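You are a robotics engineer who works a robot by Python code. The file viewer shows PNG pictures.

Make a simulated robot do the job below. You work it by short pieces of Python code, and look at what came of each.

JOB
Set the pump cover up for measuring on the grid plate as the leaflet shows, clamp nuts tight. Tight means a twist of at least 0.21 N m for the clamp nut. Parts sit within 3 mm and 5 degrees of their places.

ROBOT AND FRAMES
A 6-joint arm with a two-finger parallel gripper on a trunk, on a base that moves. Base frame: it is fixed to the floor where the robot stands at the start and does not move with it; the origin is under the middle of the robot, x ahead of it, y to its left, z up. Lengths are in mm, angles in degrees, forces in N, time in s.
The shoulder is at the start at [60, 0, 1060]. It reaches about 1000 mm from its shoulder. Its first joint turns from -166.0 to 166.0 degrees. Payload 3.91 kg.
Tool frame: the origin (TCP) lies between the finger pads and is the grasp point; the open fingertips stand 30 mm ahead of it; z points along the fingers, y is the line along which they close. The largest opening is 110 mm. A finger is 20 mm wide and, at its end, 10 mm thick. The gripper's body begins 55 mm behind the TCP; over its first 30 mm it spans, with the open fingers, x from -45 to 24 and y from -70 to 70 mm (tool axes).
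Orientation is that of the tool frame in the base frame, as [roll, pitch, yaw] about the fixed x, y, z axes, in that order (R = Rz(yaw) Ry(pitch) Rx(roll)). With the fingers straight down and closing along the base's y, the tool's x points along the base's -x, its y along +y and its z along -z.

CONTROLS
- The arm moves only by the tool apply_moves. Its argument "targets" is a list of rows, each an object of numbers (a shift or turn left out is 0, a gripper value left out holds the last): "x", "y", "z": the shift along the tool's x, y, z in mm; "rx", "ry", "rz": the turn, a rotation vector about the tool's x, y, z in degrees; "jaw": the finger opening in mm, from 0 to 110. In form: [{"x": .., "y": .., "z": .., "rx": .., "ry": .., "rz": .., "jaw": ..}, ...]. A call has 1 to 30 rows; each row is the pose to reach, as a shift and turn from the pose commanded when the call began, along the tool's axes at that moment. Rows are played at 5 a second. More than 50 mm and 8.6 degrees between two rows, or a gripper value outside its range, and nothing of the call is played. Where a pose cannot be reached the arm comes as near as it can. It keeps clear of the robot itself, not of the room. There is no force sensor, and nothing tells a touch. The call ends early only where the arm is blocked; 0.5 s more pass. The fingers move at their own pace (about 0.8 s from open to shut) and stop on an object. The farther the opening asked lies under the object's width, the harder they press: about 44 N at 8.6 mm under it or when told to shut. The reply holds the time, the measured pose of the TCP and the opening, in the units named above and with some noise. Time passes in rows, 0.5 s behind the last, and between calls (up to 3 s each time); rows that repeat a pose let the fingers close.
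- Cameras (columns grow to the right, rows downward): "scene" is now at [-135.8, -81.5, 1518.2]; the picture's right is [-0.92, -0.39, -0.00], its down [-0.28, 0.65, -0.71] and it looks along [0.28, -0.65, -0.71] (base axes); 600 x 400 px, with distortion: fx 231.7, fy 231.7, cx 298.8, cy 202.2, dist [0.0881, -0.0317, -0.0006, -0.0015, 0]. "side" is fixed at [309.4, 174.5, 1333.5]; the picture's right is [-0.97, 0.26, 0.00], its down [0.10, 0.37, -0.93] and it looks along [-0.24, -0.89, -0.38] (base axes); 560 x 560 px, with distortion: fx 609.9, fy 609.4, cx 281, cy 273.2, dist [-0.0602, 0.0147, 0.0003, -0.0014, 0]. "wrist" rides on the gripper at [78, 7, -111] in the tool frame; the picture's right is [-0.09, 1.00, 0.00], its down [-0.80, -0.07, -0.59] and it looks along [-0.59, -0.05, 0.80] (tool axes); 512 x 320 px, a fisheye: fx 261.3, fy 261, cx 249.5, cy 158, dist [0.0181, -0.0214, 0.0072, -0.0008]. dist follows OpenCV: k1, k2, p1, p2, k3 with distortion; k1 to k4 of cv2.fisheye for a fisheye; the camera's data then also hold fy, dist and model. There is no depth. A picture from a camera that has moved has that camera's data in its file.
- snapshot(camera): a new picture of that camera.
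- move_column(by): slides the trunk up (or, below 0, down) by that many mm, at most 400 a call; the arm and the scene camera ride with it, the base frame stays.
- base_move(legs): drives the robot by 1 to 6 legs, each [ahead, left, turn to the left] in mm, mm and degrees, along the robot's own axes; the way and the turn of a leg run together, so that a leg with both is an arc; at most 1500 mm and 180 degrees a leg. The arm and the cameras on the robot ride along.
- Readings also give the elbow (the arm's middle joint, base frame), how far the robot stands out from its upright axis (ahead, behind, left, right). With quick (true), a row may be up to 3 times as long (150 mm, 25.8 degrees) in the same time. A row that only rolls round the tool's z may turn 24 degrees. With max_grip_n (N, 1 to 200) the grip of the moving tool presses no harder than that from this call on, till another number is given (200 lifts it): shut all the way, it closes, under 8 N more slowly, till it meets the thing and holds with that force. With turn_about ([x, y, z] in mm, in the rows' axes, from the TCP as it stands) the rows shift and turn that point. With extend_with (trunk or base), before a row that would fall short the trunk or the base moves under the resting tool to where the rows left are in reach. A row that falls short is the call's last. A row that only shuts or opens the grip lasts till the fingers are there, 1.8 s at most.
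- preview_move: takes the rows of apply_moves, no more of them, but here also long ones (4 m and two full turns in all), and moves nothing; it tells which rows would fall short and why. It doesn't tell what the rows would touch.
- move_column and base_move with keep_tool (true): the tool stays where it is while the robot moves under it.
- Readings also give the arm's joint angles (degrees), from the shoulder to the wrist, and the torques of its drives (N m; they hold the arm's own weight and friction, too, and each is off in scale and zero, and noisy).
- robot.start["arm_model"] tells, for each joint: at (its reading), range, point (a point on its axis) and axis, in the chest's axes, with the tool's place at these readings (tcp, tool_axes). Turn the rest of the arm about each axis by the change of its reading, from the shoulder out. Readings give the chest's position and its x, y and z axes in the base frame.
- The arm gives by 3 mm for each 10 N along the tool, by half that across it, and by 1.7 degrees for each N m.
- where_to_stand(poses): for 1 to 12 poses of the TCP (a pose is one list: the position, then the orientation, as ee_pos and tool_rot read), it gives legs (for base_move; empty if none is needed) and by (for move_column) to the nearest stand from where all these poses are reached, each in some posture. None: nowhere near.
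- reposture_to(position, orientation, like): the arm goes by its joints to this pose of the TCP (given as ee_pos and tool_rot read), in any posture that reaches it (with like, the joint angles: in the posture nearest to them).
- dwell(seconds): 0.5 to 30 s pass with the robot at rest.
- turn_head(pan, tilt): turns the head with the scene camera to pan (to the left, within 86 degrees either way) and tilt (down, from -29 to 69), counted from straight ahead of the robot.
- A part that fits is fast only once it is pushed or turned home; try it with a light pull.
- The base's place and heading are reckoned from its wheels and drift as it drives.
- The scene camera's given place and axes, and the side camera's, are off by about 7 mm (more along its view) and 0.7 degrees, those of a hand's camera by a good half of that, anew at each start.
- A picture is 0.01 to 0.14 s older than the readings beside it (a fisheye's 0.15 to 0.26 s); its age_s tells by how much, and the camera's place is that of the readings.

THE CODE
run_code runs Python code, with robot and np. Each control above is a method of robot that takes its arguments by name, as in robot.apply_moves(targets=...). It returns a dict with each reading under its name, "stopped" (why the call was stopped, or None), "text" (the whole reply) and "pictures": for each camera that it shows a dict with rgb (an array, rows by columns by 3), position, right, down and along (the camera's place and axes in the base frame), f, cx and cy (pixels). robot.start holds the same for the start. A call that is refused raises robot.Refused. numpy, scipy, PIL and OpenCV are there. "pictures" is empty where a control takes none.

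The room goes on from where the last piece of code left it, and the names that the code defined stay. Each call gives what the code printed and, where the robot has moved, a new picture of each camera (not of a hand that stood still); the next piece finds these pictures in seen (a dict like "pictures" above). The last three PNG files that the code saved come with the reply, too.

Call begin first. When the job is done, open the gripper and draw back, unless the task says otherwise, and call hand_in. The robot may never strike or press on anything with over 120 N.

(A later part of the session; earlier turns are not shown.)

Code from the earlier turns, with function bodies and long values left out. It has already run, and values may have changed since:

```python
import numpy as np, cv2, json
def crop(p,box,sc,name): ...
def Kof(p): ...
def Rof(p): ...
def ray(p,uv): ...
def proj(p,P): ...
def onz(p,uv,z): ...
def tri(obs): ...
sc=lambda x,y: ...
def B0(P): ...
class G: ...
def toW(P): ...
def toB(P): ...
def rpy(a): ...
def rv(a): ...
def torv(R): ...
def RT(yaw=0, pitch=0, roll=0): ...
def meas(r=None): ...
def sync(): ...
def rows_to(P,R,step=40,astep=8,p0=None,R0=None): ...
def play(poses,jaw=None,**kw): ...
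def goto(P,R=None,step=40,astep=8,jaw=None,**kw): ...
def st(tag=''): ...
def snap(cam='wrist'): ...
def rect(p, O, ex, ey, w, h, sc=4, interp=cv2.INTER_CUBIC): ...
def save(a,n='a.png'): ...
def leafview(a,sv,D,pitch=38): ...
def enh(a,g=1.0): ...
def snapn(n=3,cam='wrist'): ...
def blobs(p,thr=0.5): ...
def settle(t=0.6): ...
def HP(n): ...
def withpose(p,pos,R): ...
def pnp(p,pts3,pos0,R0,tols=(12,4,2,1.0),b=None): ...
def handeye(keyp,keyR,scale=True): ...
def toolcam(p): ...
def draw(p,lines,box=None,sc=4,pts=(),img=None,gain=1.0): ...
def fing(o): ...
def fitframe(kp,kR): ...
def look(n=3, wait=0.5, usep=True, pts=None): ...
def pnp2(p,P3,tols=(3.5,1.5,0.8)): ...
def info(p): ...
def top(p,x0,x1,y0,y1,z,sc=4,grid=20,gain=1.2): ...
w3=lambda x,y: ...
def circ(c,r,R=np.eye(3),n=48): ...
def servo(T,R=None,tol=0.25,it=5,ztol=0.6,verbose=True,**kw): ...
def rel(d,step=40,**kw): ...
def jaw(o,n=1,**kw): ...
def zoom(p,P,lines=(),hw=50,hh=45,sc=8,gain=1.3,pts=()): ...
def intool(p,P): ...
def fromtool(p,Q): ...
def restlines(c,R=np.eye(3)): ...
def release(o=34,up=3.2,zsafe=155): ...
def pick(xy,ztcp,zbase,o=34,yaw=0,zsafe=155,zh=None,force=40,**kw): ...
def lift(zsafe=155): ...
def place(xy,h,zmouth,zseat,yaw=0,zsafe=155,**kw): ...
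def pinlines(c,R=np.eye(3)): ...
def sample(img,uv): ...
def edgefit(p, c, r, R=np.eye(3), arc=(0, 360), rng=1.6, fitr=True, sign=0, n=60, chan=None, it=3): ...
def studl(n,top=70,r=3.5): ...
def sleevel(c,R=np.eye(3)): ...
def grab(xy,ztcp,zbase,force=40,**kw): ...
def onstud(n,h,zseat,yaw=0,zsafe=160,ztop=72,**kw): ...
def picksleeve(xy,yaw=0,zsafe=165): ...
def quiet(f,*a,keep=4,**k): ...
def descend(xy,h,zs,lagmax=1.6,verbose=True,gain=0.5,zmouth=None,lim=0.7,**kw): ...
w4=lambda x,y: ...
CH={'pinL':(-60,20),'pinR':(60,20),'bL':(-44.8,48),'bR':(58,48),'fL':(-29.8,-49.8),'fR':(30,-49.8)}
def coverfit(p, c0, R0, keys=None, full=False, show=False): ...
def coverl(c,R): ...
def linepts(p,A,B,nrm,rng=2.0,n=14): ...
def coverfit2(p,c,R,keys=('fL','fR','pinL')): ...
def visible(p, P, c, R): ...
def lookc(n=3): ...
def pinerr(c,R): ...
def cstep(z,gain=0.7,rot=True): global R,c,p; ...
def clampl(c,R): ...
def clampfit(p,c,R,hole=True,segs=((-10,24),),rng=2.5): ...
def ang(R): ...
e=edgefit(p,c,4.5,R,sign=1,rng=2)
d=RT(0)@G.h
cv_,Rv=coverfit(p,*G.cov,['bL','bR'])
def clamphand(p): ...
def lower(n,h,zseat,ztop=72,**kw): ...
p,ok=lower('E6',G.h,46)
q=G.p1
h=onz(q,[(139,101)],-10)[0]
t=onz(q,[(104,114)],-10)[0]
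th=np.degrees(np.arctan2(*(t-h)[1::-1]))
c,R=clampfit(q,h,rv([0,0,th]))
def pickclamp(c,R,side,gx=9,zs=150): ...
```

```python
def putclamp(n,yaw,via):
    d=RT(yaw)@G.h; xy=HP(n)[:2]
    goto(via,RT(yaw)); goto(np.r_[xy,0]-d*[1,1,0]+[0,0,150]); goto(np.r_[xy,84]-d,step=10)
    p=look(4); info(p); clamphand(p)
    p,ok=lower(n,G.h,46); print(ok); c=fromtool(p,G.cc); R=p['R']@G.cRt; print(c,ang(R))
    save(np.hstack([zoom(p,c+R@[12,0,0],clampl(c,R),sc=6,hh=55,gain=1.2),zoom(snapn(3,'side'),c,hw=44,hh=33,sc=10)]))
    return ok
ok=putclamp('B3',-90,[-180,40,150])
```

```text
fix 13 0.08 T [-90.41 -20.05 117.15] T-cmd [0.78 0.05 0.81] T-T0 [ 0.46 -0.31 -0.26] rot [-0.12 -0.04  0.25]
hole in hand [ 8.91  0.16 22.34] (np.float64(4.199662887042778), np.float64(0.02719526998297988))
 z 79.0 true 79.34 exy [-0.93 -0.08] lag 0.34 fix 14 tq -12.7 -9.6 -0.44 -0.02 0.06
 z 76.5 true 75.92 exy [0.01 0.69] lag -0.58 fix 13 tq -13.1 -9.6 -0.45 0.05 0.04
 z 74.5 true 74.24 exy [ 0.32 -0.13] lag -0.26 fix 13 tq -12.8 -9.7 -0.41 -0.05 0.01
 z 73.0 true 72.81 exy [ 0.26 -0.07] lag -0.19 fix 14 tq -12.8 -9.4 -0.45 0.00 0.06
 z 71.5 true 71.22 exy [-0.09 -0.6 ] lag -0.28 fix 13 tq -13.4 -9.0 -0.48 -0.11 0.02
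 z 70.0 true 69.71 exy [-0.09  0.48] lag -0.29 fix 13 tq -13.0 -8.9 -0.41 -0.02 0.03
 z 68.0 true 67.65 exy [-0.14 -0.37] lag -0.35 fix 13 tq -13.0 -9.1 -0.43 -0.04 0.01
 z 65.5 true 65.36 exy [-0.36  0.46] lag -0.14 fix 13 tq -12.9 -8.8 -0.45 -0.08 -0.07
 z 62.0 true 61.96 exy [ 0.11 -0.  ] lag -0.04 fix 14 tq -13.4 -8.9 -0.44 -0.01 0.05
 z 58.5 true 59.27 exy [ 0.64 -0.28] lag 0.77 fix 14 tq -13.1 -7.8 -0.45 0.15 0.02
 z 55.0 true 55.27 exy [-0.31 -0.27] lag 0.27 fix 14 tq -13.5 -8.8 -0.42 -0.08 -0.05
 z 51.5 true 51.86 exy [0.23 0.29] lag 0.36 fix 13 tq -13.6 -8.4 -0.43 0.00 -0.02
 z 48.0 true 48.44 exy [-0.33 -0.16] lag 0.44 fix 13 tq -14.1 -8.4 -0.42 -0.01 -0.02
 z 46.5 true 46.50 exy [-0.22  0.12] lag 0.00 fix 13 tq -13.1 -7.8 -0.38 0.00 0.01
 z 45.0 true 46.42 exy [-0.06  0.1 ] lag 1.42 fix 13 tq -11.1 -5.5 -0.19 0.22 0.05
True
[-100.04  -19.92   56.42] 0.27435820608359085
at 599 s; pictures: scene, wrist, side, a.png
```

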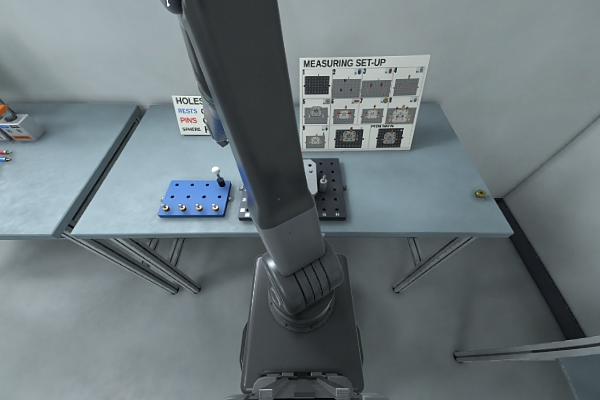

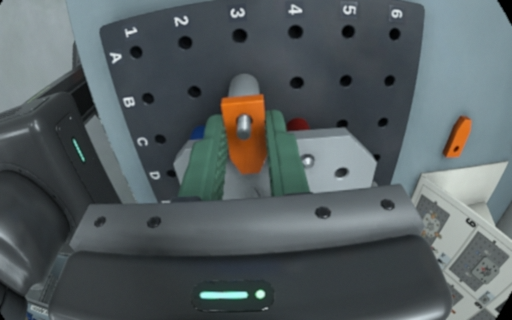

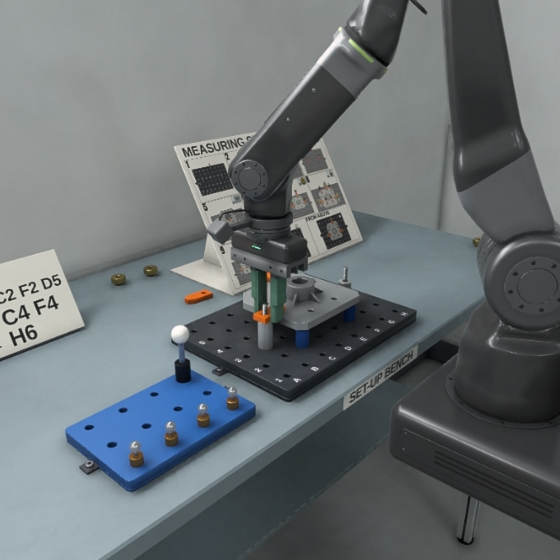

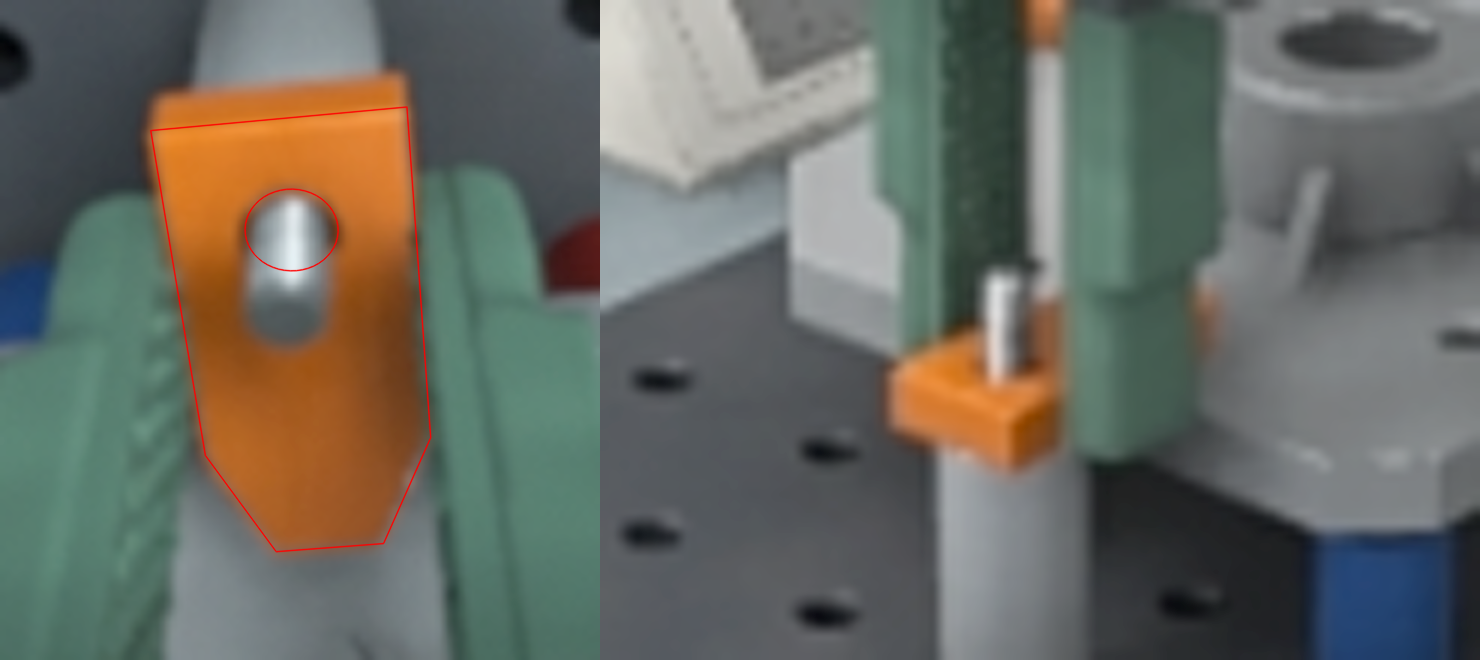

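```python
release(o=38,up=1.2,zsafe=150)
q=G.sv3[0]; h=onz(q,[w3(491,265)],-10)[0]; t=onz(q,[w3(586,258)],-10)[0]; th=np.degrees(np.arctan2(*(t-h)[1::-1])); print(h,t,th)
c,R=clampfit(q,h,rv([0,0,th])); print(c,ang(R))
goto([-90,150,150],RT(-90))
pickclamp(c,R,1,gx=20)
```

```text
[-15.44 219.76 -10.  ] [-55.62 222.46 -10.  ] 176.1494994499
[-15.25 220.25 -10.  ] 175.13058333803815
fix 7 0.06 T [-34.64 221.89  62.92] T-cmd [ 0.54 -0.07  0.92] T-T0 [0.89 0.29 0.07] rot [-0.19  0.09  0.26]
[-14.06 220.4  -10.  ] 174.5920815923071
at 4 [ 0.28 -0.38  0.04]
held 23.0 fix 4 h [ 0.02  0.34 32.52]
hole in hand [-19.85  -0.09  22.54] (np.float64(4.45928439770355), np.float64(0.04387784537963975))
at 616 s; pictures: scene, wrist, side, a.png
```

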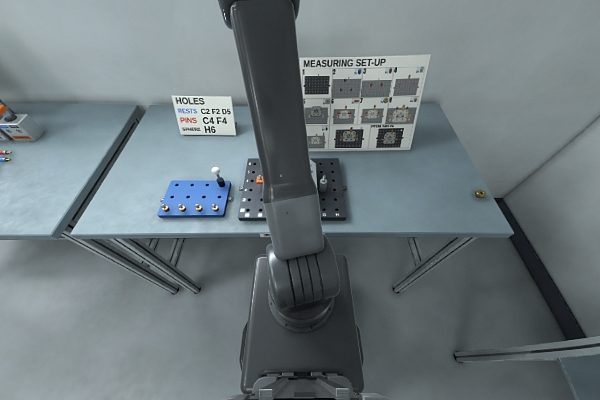

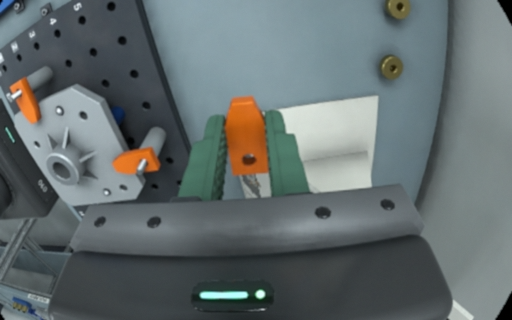

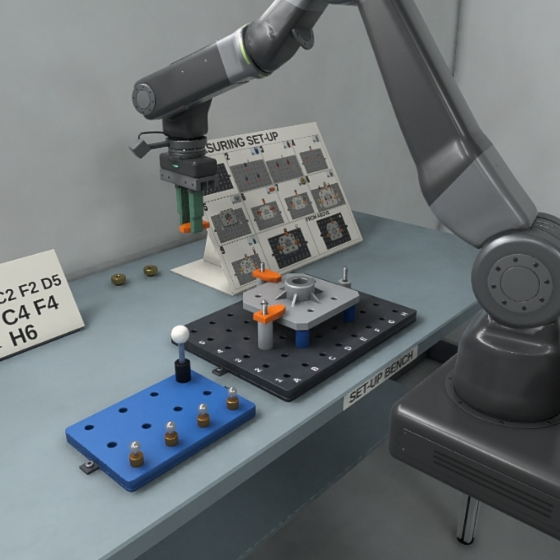

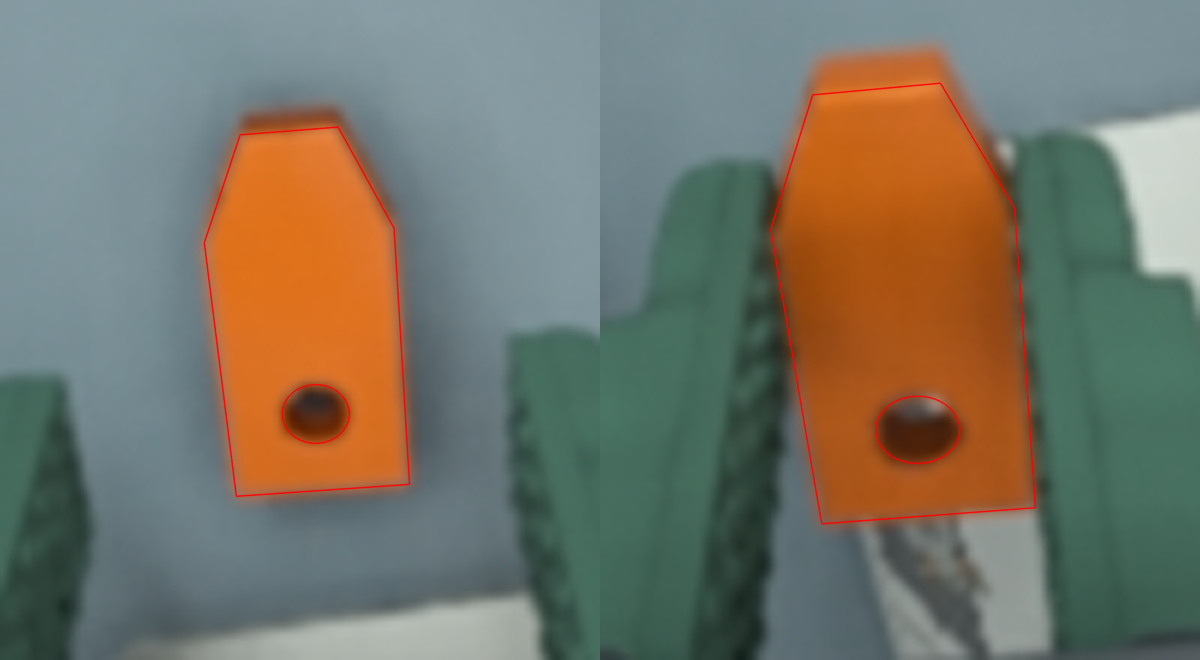

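```python
d=RT(-90)@G.h; xy=HP('G3')[:2]
goto([-35,120,150],RT(-90)); goto(np.r_[xy,0]-d*[1,1,0]+[0,0,150]); goto(np.r_[xy,86]-d,step=10)
p=look(4); info(p); clamphand(p); c=fromtool(p,G.cc); R=p['R']@G.cRt; print(c,ang(R))
for k in('fR','bR'): print(k,edgefit(p,G.cov[0]*[1,1,0]+[*CH[k],46.2],5,sign=1))
save(draw(p,clampl(c,R)+studl('G3',72,4)+coverl(*G.cov),(0,0,512,210),3,gain=1.2,pts=p.get('m3',())))
```

```text
fix 6 0.16 T [ 81.38 -20.03 118.48] T-cmd [ 1.23 -0.12 -0.06] T-T0 [ 0.96 -0.1   0.27] rot [ 0.09 -0.04 -0.03]
hole in hand [-19.81  -0.01  22.54] (np.float64(4.3484713192248226), np.float64(0.06873633132270483))
[101.2  -20.02  95.96] 179.96537546078957
fR (array([ 30.66, -50.32,  46.2 ]), np.float64(5.0415651163855255), np.float64(0.030877574955287132))
bR (array([58.12, 47.78, 46.2 ]), np.float64(4.994357254354873), np.float64(0.05848209715690532))
at 621 s; pictures: scene, wrist, side, a.png
```

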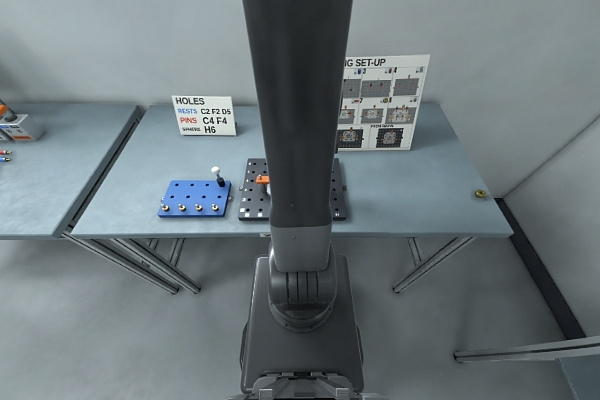

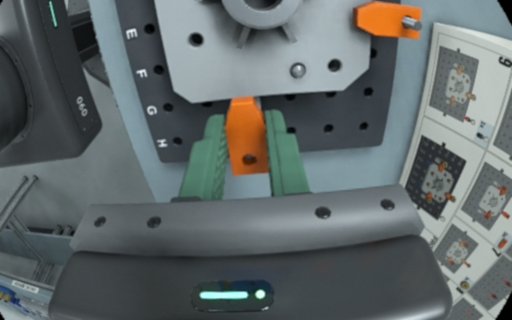

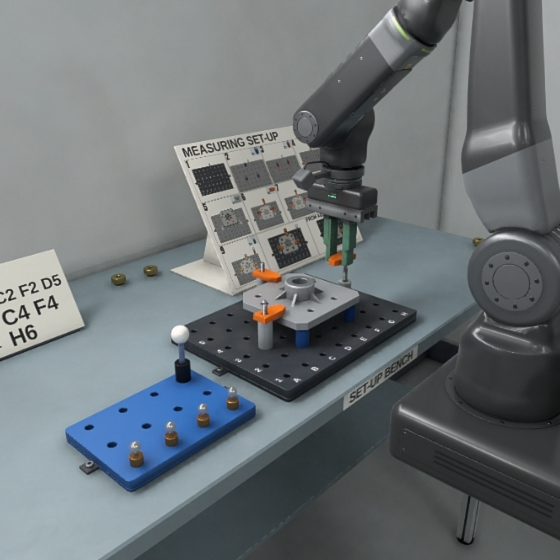

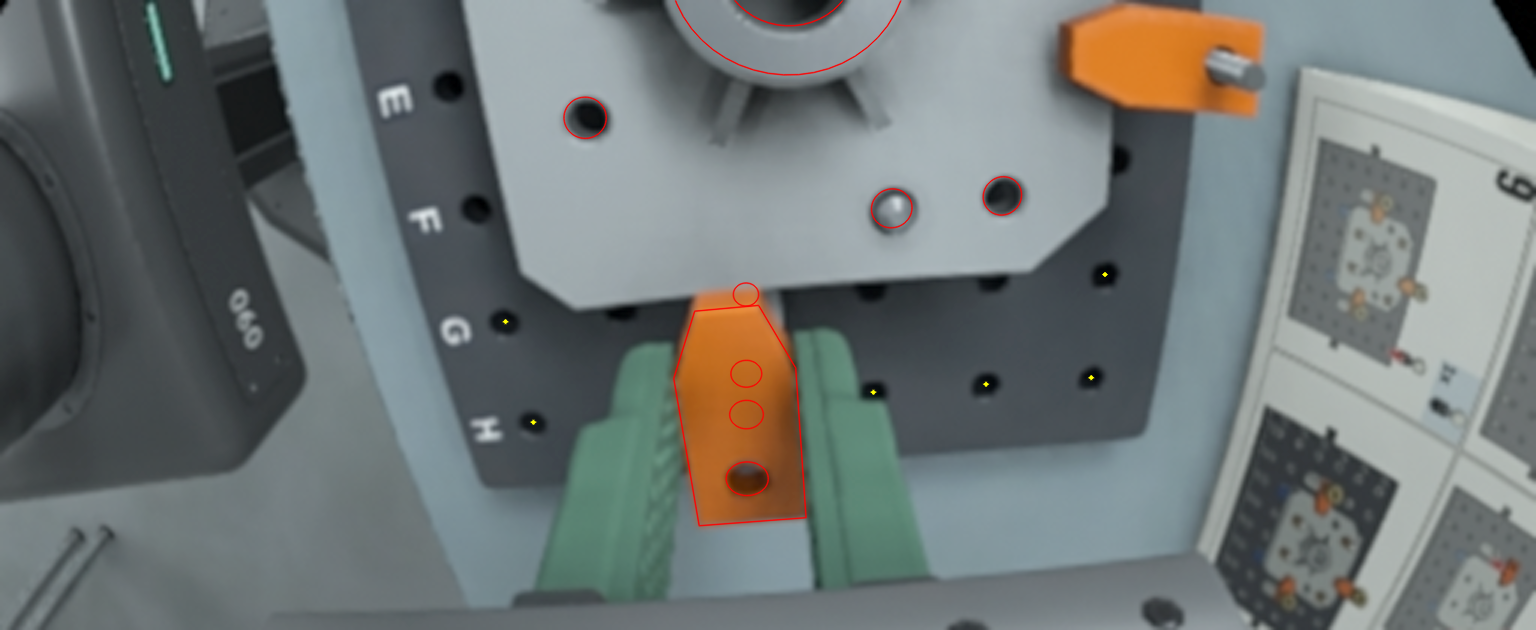

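```python
PG=np.array([HP(n) for n in('E1','F1','G1','H1','G6','H5','H6')])
p,ok=lower('G3',G.h,46,pts=PG); print(ok); c=fromtool(p,G.cc); R=p['R']@G.cRt; print(c,ang(R))
if ok:
    release(o=38,up=1.2,zsafe=150); goto([0,-20,175],RT(0),jaw=110); p=look(4); info(p); G.pcl=p
    ls=[]
    for n,a in(('B3',0),('G3',180),('E6',270)): ls+=clampl(HP(n)+[0,0,56.2],rv([0,0,a]))
    save(draw(p,ls,(90,10,400,205),5,gain=1.1))
```

```text
z 79.0 true 79.75 exy [ 0.24 -0.11] lag 0.75 fix 5 tq -11.5 -9.1 -0.48 0.02 0.02
 z 76.5 true 76.63 exy [0.23 0.55] lag 0.13 fix 5 tq -12.1 -9.5 -0.42 -0.03 -0.04
 z 74.5 true 74.33 exy [ 0.38 -0.05] lag -0.17 fix 5 tq -12.2 -9.0 -0.45 -0.03 -0.02
 z 73.0 true 73.41 exy [-0.73  0.2 ] lag 0.41 fix 5 tq -11.8 -8.9 -0.45 -0.02 -0.02
 z 71.5 true 71.87 exy [-0.57  0.09] lag 0.37 fix 5 tq -12.2 -8.8 -0.42 -0.04 0.02
 z 70.0 true 69.61 exy [0.53 0.17] lag -0.39 fix 5 tq -12.2 -8.6 -0.44 -0.05 0.08
 z 68.0 true 68.13 exy [ 0.33 -0.23] lag 0.13 fix 5 tq -11.8 -8.7 -0.17 -0.07 0.03
 z 65.5 true 66.07 exy [ 0.2  -0.57] lag 0.57 fix 5 tq -11.6 -8.4 -0.02 0.00 0.03
 z 62.0 true 61.72 exy [0.17 0.1 ] lag -0.28 fix 5 tq -11.8 -8.7 -0.12 -0.07 0.05
 z 58.5 true 57.82 exy [ 0.21 -0.29] lag -0.68 fix 5 tq -12.1 -8.8 -0.09 -0.26 -0.04
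 z 55.0 true 54.21 exy [0.42 0.21] lag -0.79 fix 5 tq -12.4 -9.0 -0.08 -0.30 0.02
 z 51.5 true 51.49 exy [0.19 0.13] lag -0.01 fix 5 tq -12.3 -9.8 -0.07 -0.38 -0.05
 z 48.0 true 47.21 exy [0.2 0.1] lag -0.79 fix 7 tq -12.5 -8.2 -0.01 -0.17 -0.02
 z 46.5 true 47.17 exy [0.21 0.13] lag 0.67 fix 7 tq -13.1 -8.6 -0.11 -0.14 0.07
 z 45.0 true 45.90 exy [0.08 0.29] lag 0.90 fix 6 tq -12.6 -9.2 -0.11 -0.41 -0.03
 z 43.5 true 45.71 exy [0.09 0.13] lag 2.21 fix 6 tq -10.7 -6.5 0.16 -0.14 -0.06
True
[100.04 -19.9   55.71] 179.9504743555619
fix 21 0.17 T [  0.36 -19.73 175.86] T-cmd [0.36 0.27 0.86] T-T0 [-0.52  0.03  0.28] rot [-0.02 -0.13 -0.17]
at 645 s; pictures: scene, wrist, side, a.png
```

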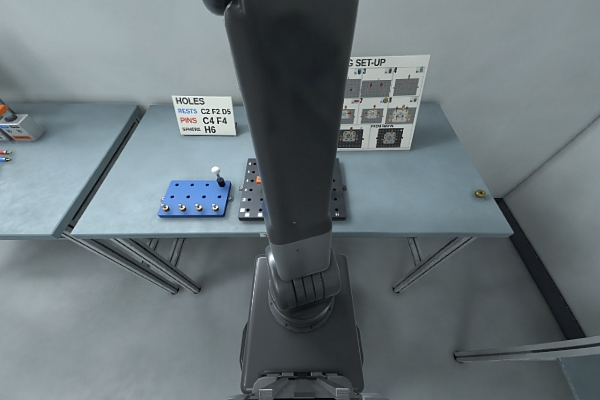

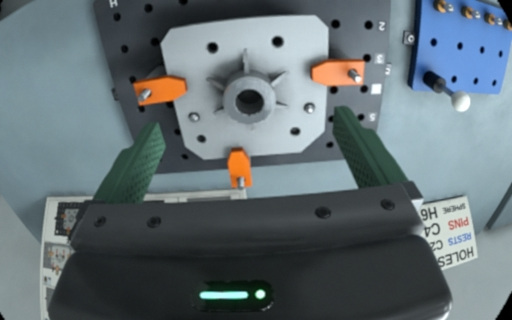

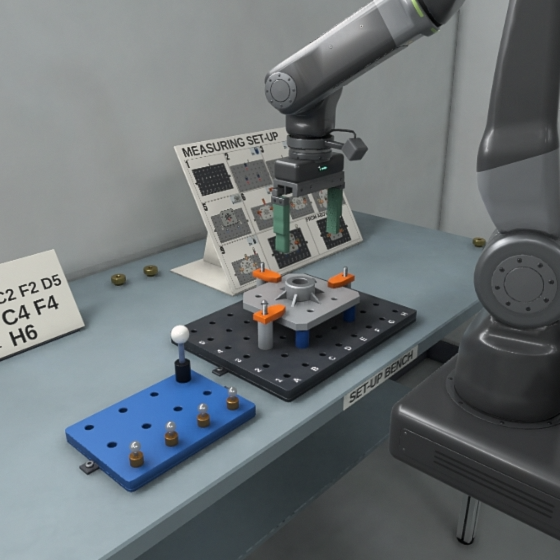

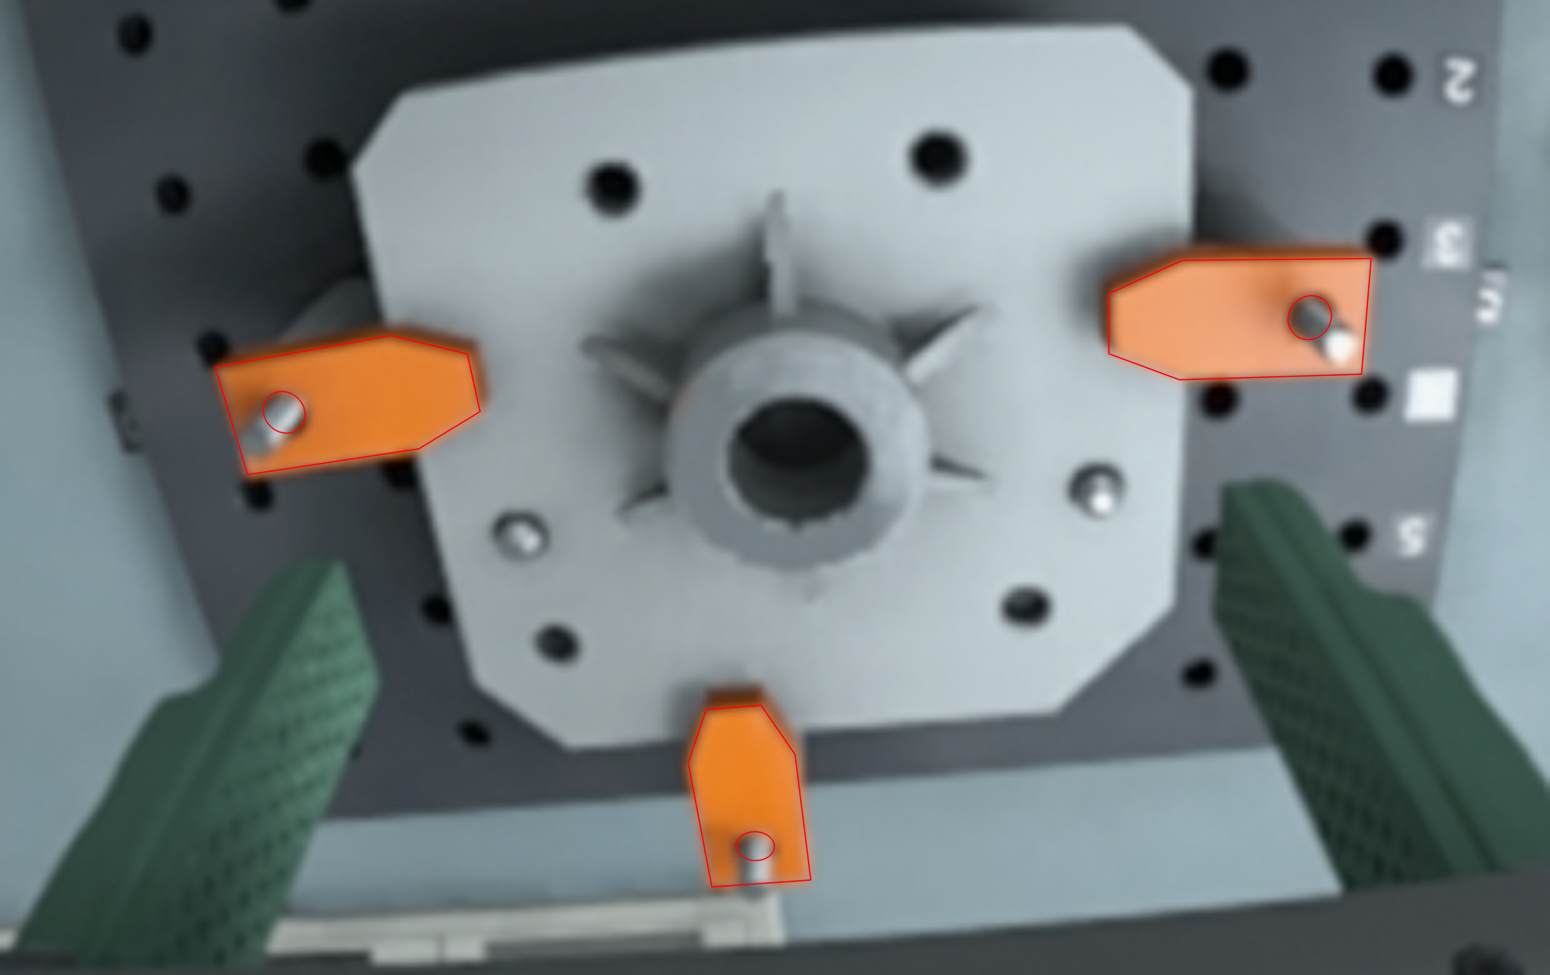

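```python
goto([400,-40,150],RT(0),jaw=50); goto([560,-40,90],RT(-90)); a=look(4,usep=False); goto([606,-34.3,90],RT(0)); goto([606,-34.3,55],step=15); b=look(4,usep=False); st()
G.nv=(a,b)
def nutl(c,R=np.eye(3),H=15): return [circ(c+R@[0,0,H],4,R),circ(c+R@[0,0,H],15,R),circ(c,15,R)]
c0=np.array([606,-34.3,-20])
save(np.vstack([np.hstack([zoom(q,c0+[0,0,8],nutl(c0),hw=40,hh=35,sc=9),zoom(q,c0+[0,0,8],hw=40,hh=35,sc=9)]) for q in(a,b)]))
```

```text
tcp [606.89 -34.29  54.47] err [ 0.89  0.01 -0.53] rot err [-0.06  0.16  0.07] open 50.0 q [56.1, 59.0, 0.0, 53.8, -0.1, 67.3, -55.6]
at 656 s; pictures: scene, wrist, side, a.png
```

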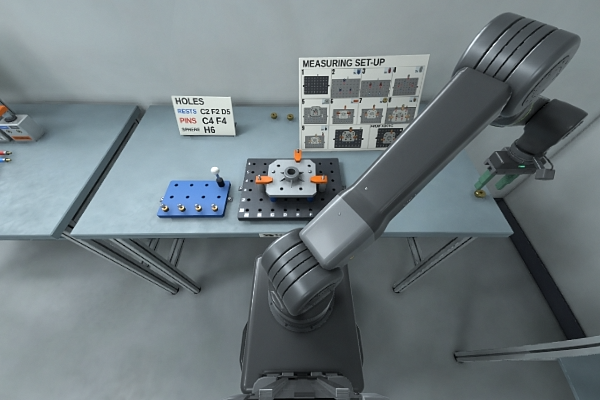

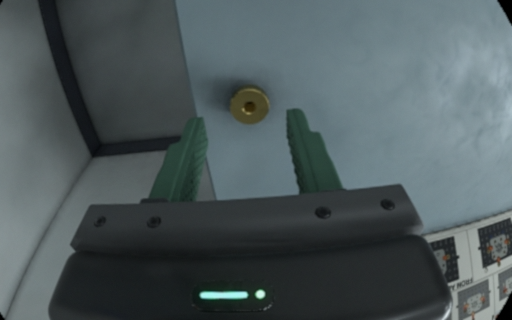

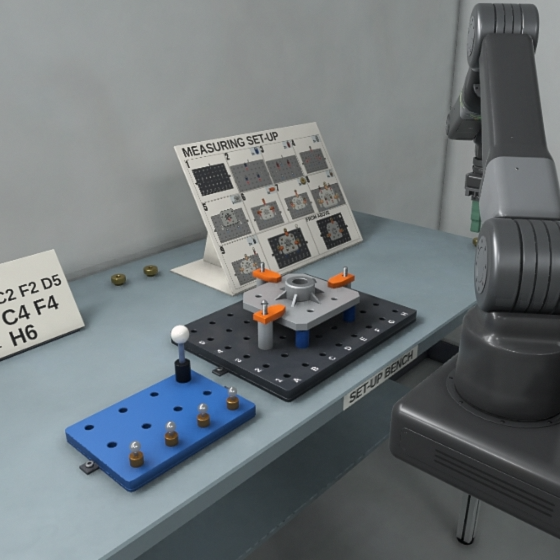

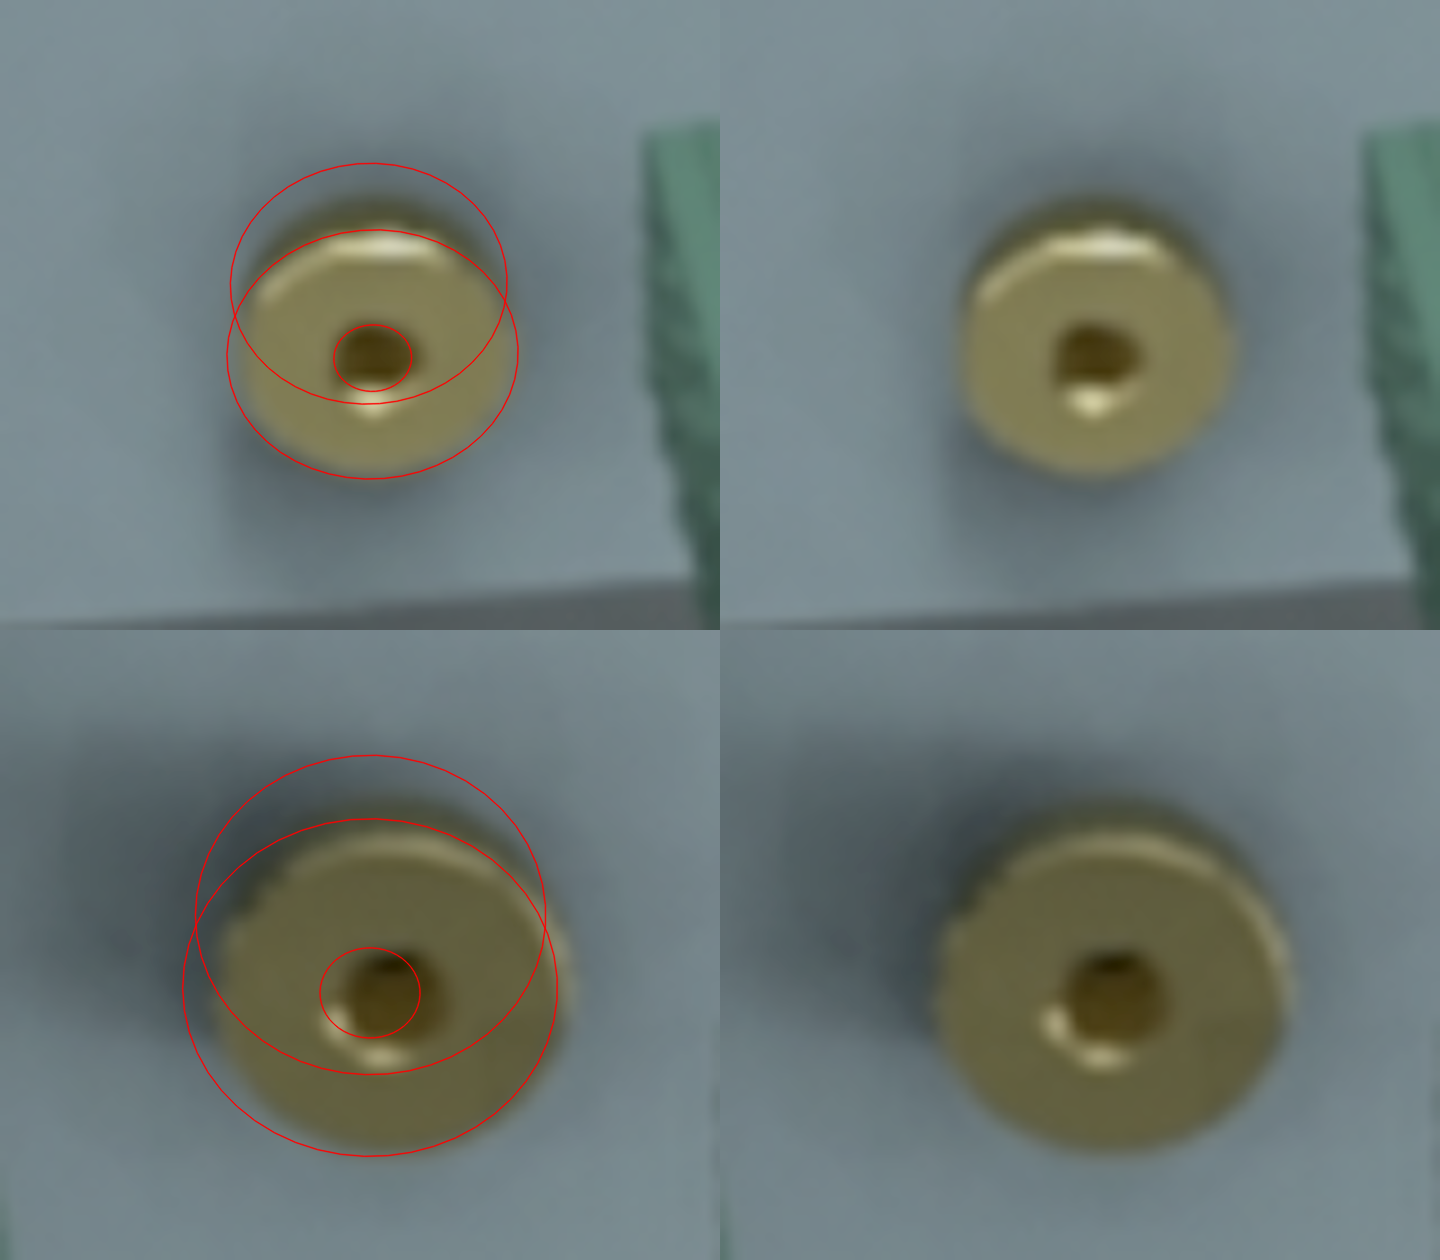

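```python
goto([604,-70,70],RT(0,30),jaw=70); goto([604,-72,42],RT(0,30),step=10); q=look(6,usep=False)
for z in(-5,-6,-7):
    print(z,[edgefit(x,[605,-34,z],14,arc=(20,160) if x is not a else (-70,70),rng=2.5,chan=[1,0,-1],sign=-1,fitr=False)[0] for x in(a,b,q)])
c0=np.array([604.3,-33.8,-20])
save(np.hstack([zoom(q,c0+[0,0,8],nutl(c0,H=14)+[(circ(c0+[0,0,4],15),(0,255,0))],hw=35,hh=30,sc=11),zoom(q,c0+[0,0,8],hw=35,hh=30,sc=11)]))
```

```text
-5 [array([606.23, -34.05,  -5.  ]), array([604.37, -33.38,  -5.  ]), array([605.01, -29.73,  -5.  ])]
-6 [array([606.86, -34.06,  -6.  ]), array([604.41, -32.81,  -6.  ]), array([605.03, -28.96,  -6.  ])]
-7 [array([607.44, -34.07,  -7.  ]), array([604.45, -32.25,  -7.  ]), array([604.56, -28.9 ,  -7.  ])]
at 659 s; pictures: scene, wrist, side, a.png
```

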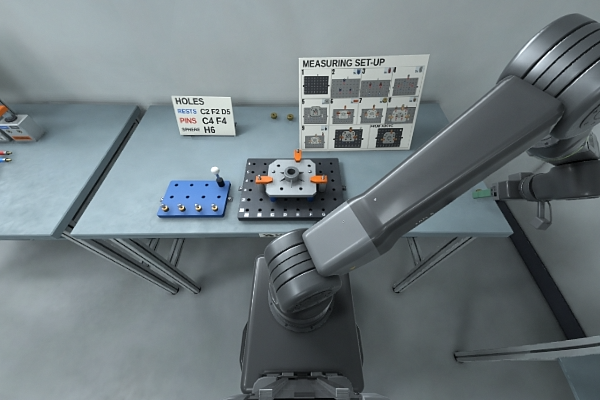

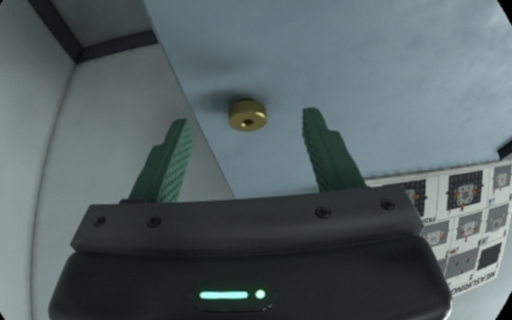

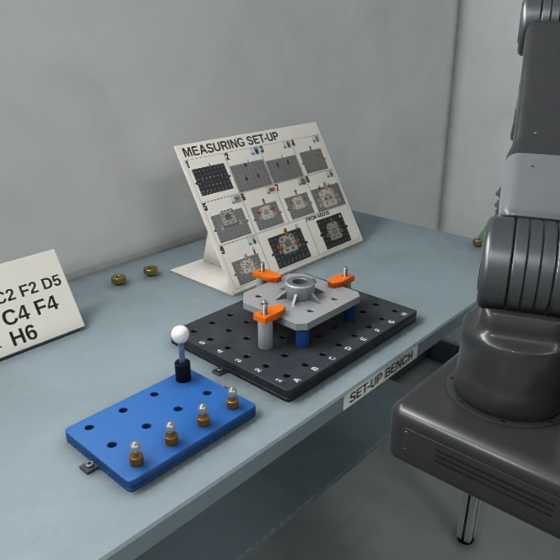

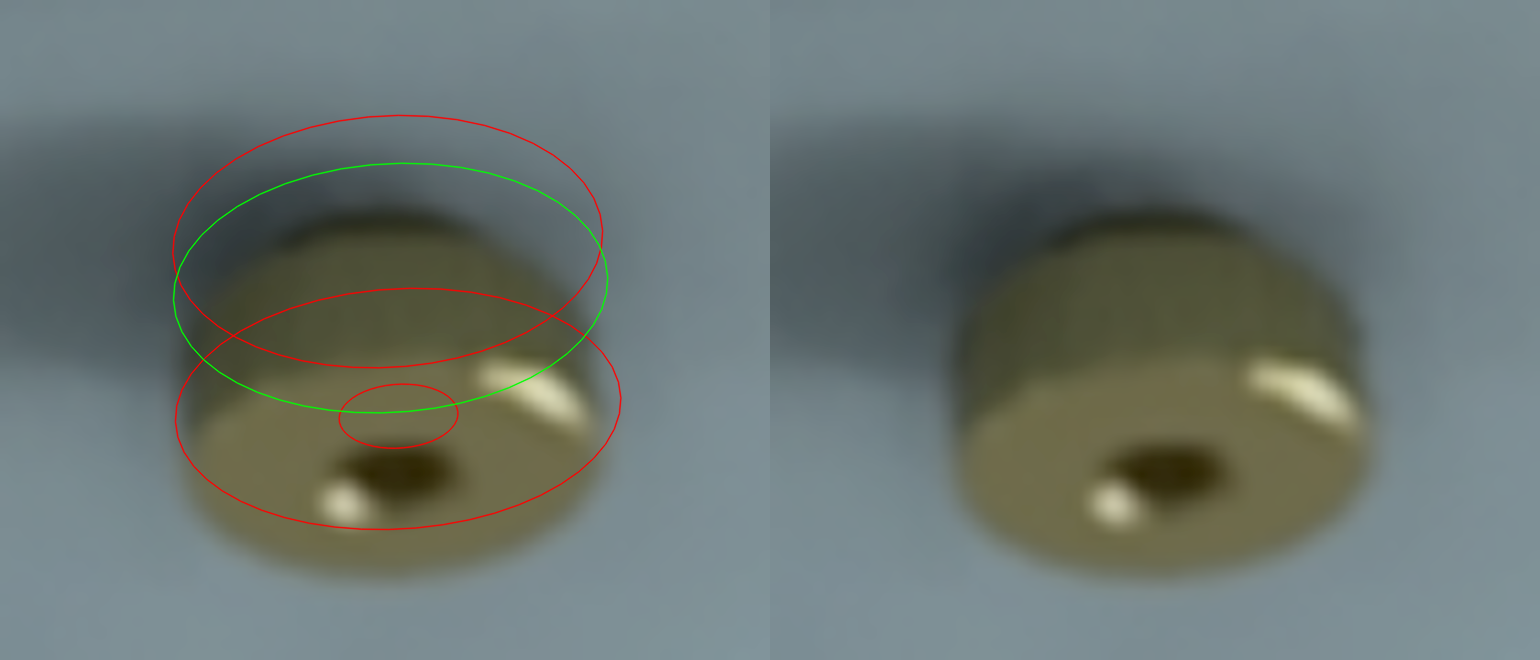

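```python
for z in(-1,-2,-3):
    print(z,[edgefit(x,[604.5,-35,z],13.7,arc=(-10,190) if x is not a else (-100,100),rng=2.5,chan=[1,0,-1],sign=-1)[:2] for x in(a,b,q)])
def nutl(c,R=np.eye(3)): return [circ(c+R@[0,0,18],4.3,R),circ(c+R@[0,0,18],14,R),circ(c+R@[0,0,6],14,R),circ(c,8,R)]
def nutfit(p,c,R=np.eye(3)):
    # c: nut foot centre; fit of the knob's far top edge and the bore
    a0=np.degrees(np.arctan2(*((c-p['position'])@R)[1::-1]))
    e=edgefit(p,c+R@[0,0,17.5],14,R,arc=(a0-100,a0+100),rng=2.5,chan=[1,0,-1],sign=-1,fitr=False)
    return e[0]-R@[0,0,17.5]
goto([604,-70,75],RT(0,20),step=15); goto([604.4,-35,70],RT(0),jaw=48); goto([604.4,-35,50],step=10); p=look(5,usep=False); c=nutfit(p,np.array([604.4,-35,-20])); print(c)
save(np.hstack([zoom(q,c+[0,0,10],nutl(c),hw=35,hh=30,sc=10),zoom(p,c+[0,0,10],nutl(c),hw=35,hh=30,sc=10)]))
```

```text
-1 [(array([603.78, -33.92,  -1.  ]), np.float64(13.79376701156223)), (array([604.17, -35.42,  -1.  ]), np.float64(13.810799445273354)), (array([604.78, -34.46,  -1.  ]), np.float64(13.585352561012815))]
-2 [(array([604.37, -33.93,  -2.  ]), np.float64(13.860072283472704)), (array([604.21, -34.95,  -2.  ]), np.float64(13.892243570260838)), (array([604.84, -33.21,  -2.  ]), np.float64(13.790805915618012))]
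-3 [(array([604.97, -33.95,  -3.  ]), np.float64(13.919277895055139)), (array([604.25, -34.48,  -3.  ]), np.float64(13.97443636011621)), (array([604.88, -32.09,  -3.  ]), np.float64(13.962060751533759))]
[603.92 -34.74 -20.  ]
at 662 s; pictures: scene, wrist, side, a.png
```

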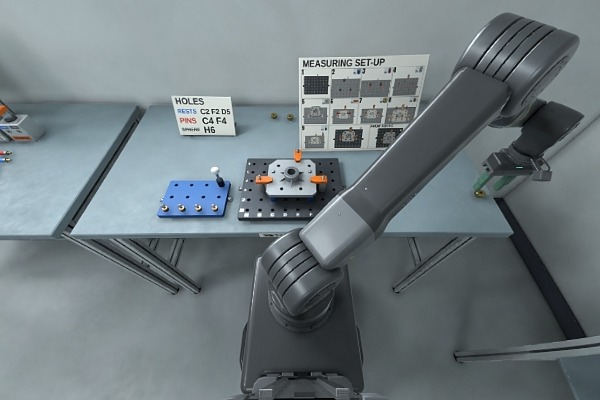

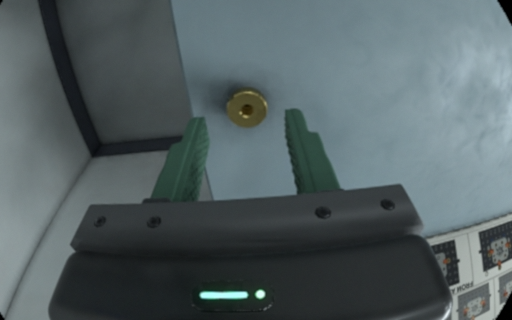

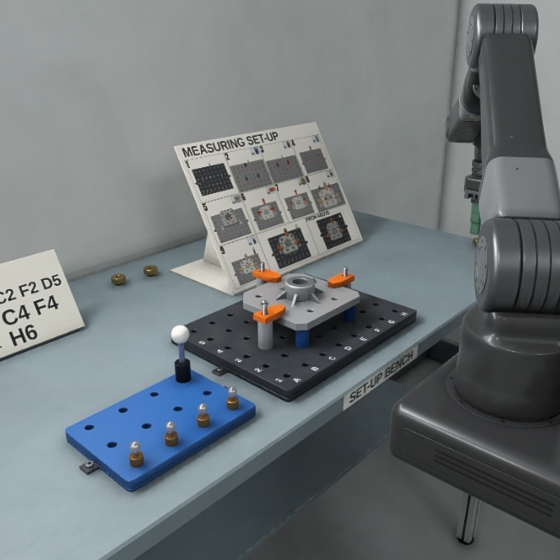

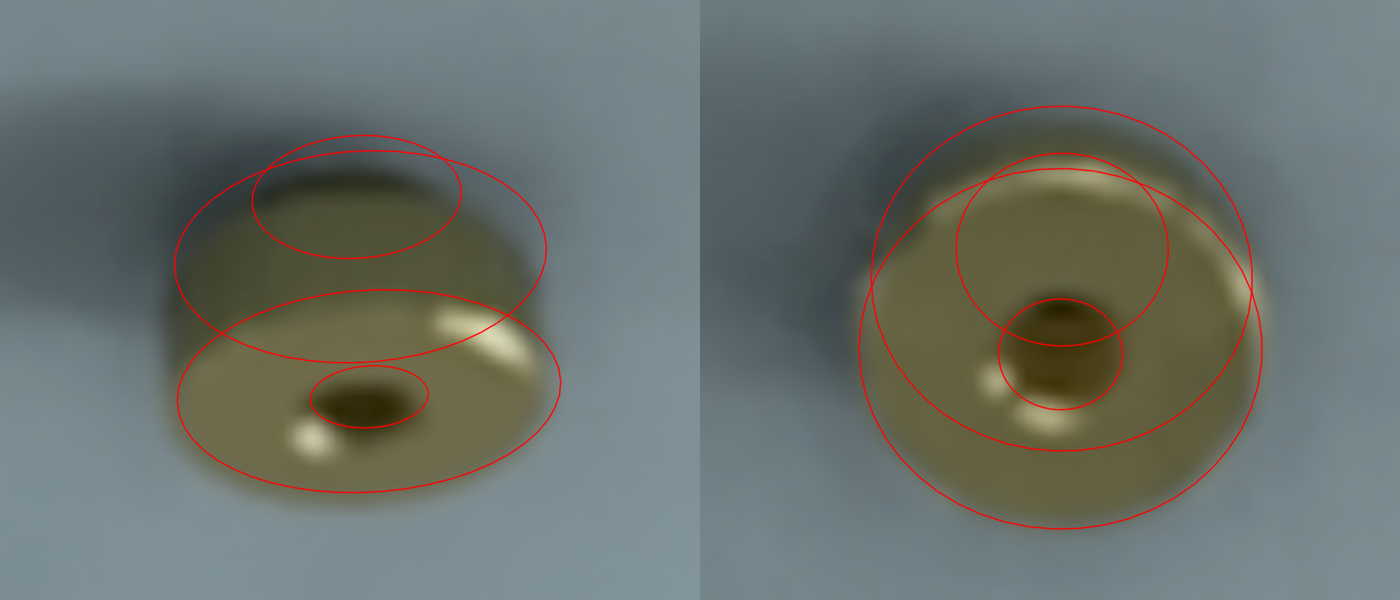

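```python
def nuthand(p,hz):
    R=p['R']@np.diag([1,-1,-1.]); c=fromtool(p,[G.h[0],0,hz])
    a0=180
    e=edgefit(p,c+R@[0,0,17.5],14,R,arc=(a0-50,a0+50),rng=2.0,chan=[1,0,-1],sign=-1,fitr=False)
    e2=edgefit(p,c+R@[0,0,6.5],14,R,arc=(-45,45),rng=2.0,chan=[1,0,-1],sign=-1,fitr=False)
    e3=edgefit(p,c+R@[0,0,17.5],4.4,R,rng=1.5,sign=1)
    print('far top edge',intool(p,e[0]),'near low edge',intool(p,e2[0]),'bore',intool(p,e3[0]),e3[1:])
    return intool(p,e[0])
p=grab(c[:2],15,-20,usep=False); rel([0,0,20],step=5); goto([560,-35,150]); p=look(5,usep=False); t=nuthand(p,G.h[2])
c=fromtool(p,[t[0],0,G.h[2]])
save(np.hstack([zoom(p,c+[0,0,10],nutl(c),hw=40,hh=35,sc=9),zoom(p,c+[0,0,10],hw=40,hh=35,sc=9)]))
```

```text
at 0 [ 0.36 -0.22 -0.28]
held 26.3 fix 0 h [-0.25  0.26 35.16]
far top edge [-1.24 -0.06 17.66] near low edge [-2.38 -0.13 28.66] bore [-1.75  0.43 17.66] (np.float64(4.363082666901705), np.float64(0.10227287548225839))
at 669 s; pictures: scene, wrist, side, a.png
```

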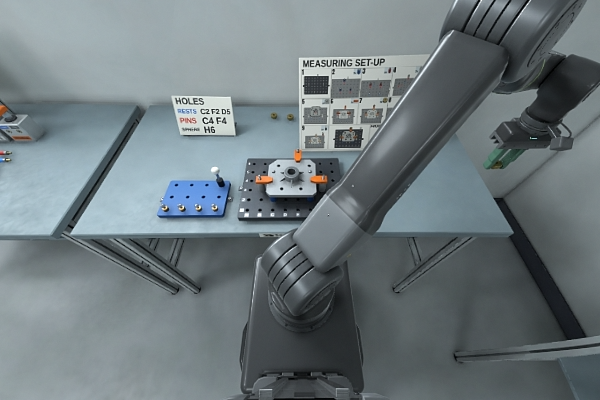

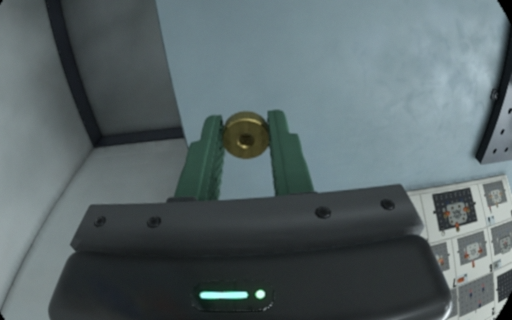

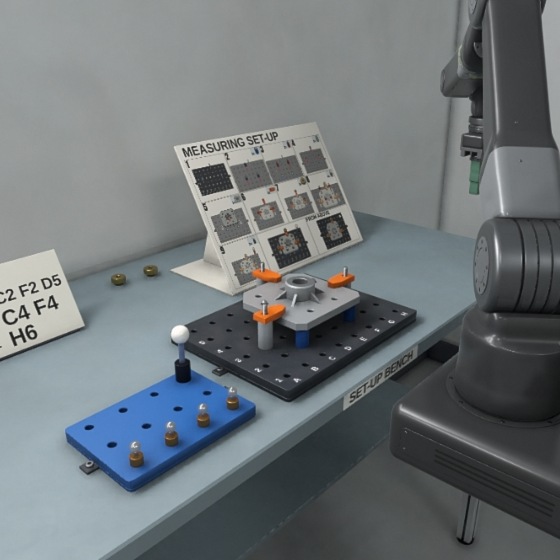

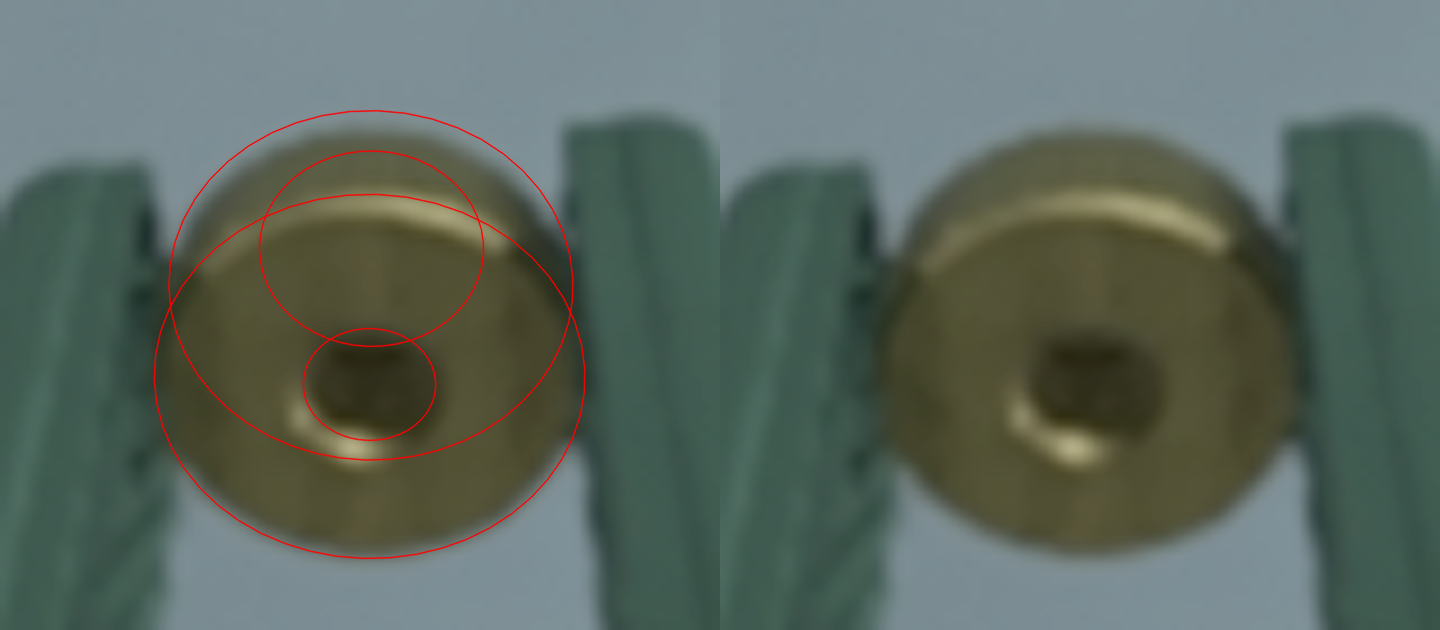

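```python
G.h=np.array([-1.1,0.05,35.2]); xy=HP('G3')[:2]; d=RT(90)@G.h
G.free=[n for n in G.free if n not in()]
goto([300,-20,150],RT(90)); goto(np.r_[xy,0]-d*[1,1,0]+[0,0,150]); goto(np.r_[xy,84]-d,step=10)
p=look(4); info(p); nuthand(p,35.2)
p,ok=descend(xy,G.h,[79,76.5,74.5,73,71.5,70,68.5,67,65.5,64,62.5,61,59.5,58],lagmax=1.5,zmouth=71,lim=0.5); print(ok)
c=fromtool(p,G.h)
save(np.hstack([zoom(p,c+[0,0,10],nutl(c),hw=40,hh=35,sc=8),zoom(snapn(4,'side'),c,hw=35,hh=28,sc=10)]))
```

```text
fix 13 0.15 T [102.54 -20.17 119.71] T-cmd [ 1.44 -0.22  0.51] T-T0 [ 0.96 -0.89  0.04] rot [-0.01  0.09 -0.04]
far top edge [-1.61 -0.27 17.7 ] near low edge [-2.27 -1.64 28.7 ] bore [-2.01 -0.12 17.7 ] (np.float64(4.83448835526087), np.float64(0.020884092549741683))
 z 79.0 true 79.83 exy [ 0.7 -0.7] lag 0.83 fix 13 tq -11.5 -9.7 -0.44 0.01 0.01
 z 76.5 true 77.36 exy [-0.22 -0.15] lag 0.86 fix 13 tq -12.4 -9.6 -0.47 0.06 0.01
 z 74.5 true 74.80 exy [-0.05  0.34] lag 0.30 fix 13 tq -12.2 -9.5 -0.44 -0.03 0.00
 z 73.0 true 73.20 exy [ 0.12 -0.14] lag 0.20 fix 13 tq -12.4 -9.2 -0.48 -0.10 0.03
 z 71.5 true 71.72 exy [ 0.26 -0.63] lag 0.22 fix 13 tq -12.6 -9.2 -0.45 -0.04 -0.01
 z 70.0 true 70.23 exy [-0.63 -0.05] lag 0.23 fix 13 tq -12.4 -9.3 -0.46 -0.05 -0.02
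 z 68.5 true 69.03 exy [-0.2   0.36] lag 0.53 fix 13 tq -11.6 -8.9 -0.35 -0.09 0.01
 z 67.0 true 67.40 exy [-0.19 -0.02] lag 0.40 fix 13 tq -12.6 -9.2 -0.53 -0.04 0.06
 z 65.5 true 65.02 exy [0.09 0.37] lag -0.48 fix 13 tq -12.2 -9.3 -0.44 -0.06 0.06
 z 64.0 true 63.44 exy [ 0.21 -0.06] lag -0.56 fix 13 tq -12.9 -8.9 -0.42 0.01 0.05
 z 62.5 true 61.95 exy [-0.14  0.26] lag -0.55 fix 13 tq -12.6 -9.0 -0.50 -0.05 0.01
 z 61.0 true 61.39 exy [-0.06 -0.12] lag 0.39 fix 13 tq -12.3 -10.0 -0.47 -0.10 0.04
 z 59.5 true 59.97 exy [ 0.18 -0.18] lag 0.47 fix 13 tq -11.9 -7.9 -0.38 -0.03 0.02
 z 58.0 true 59.94 exy [ 0.18 -0.18] lag 1.94 fix 13 tq -10.4 -7.5 -0.28 -0.24 0.01
False
at 690 s; pictures: scene, wrist, side, a.png
```

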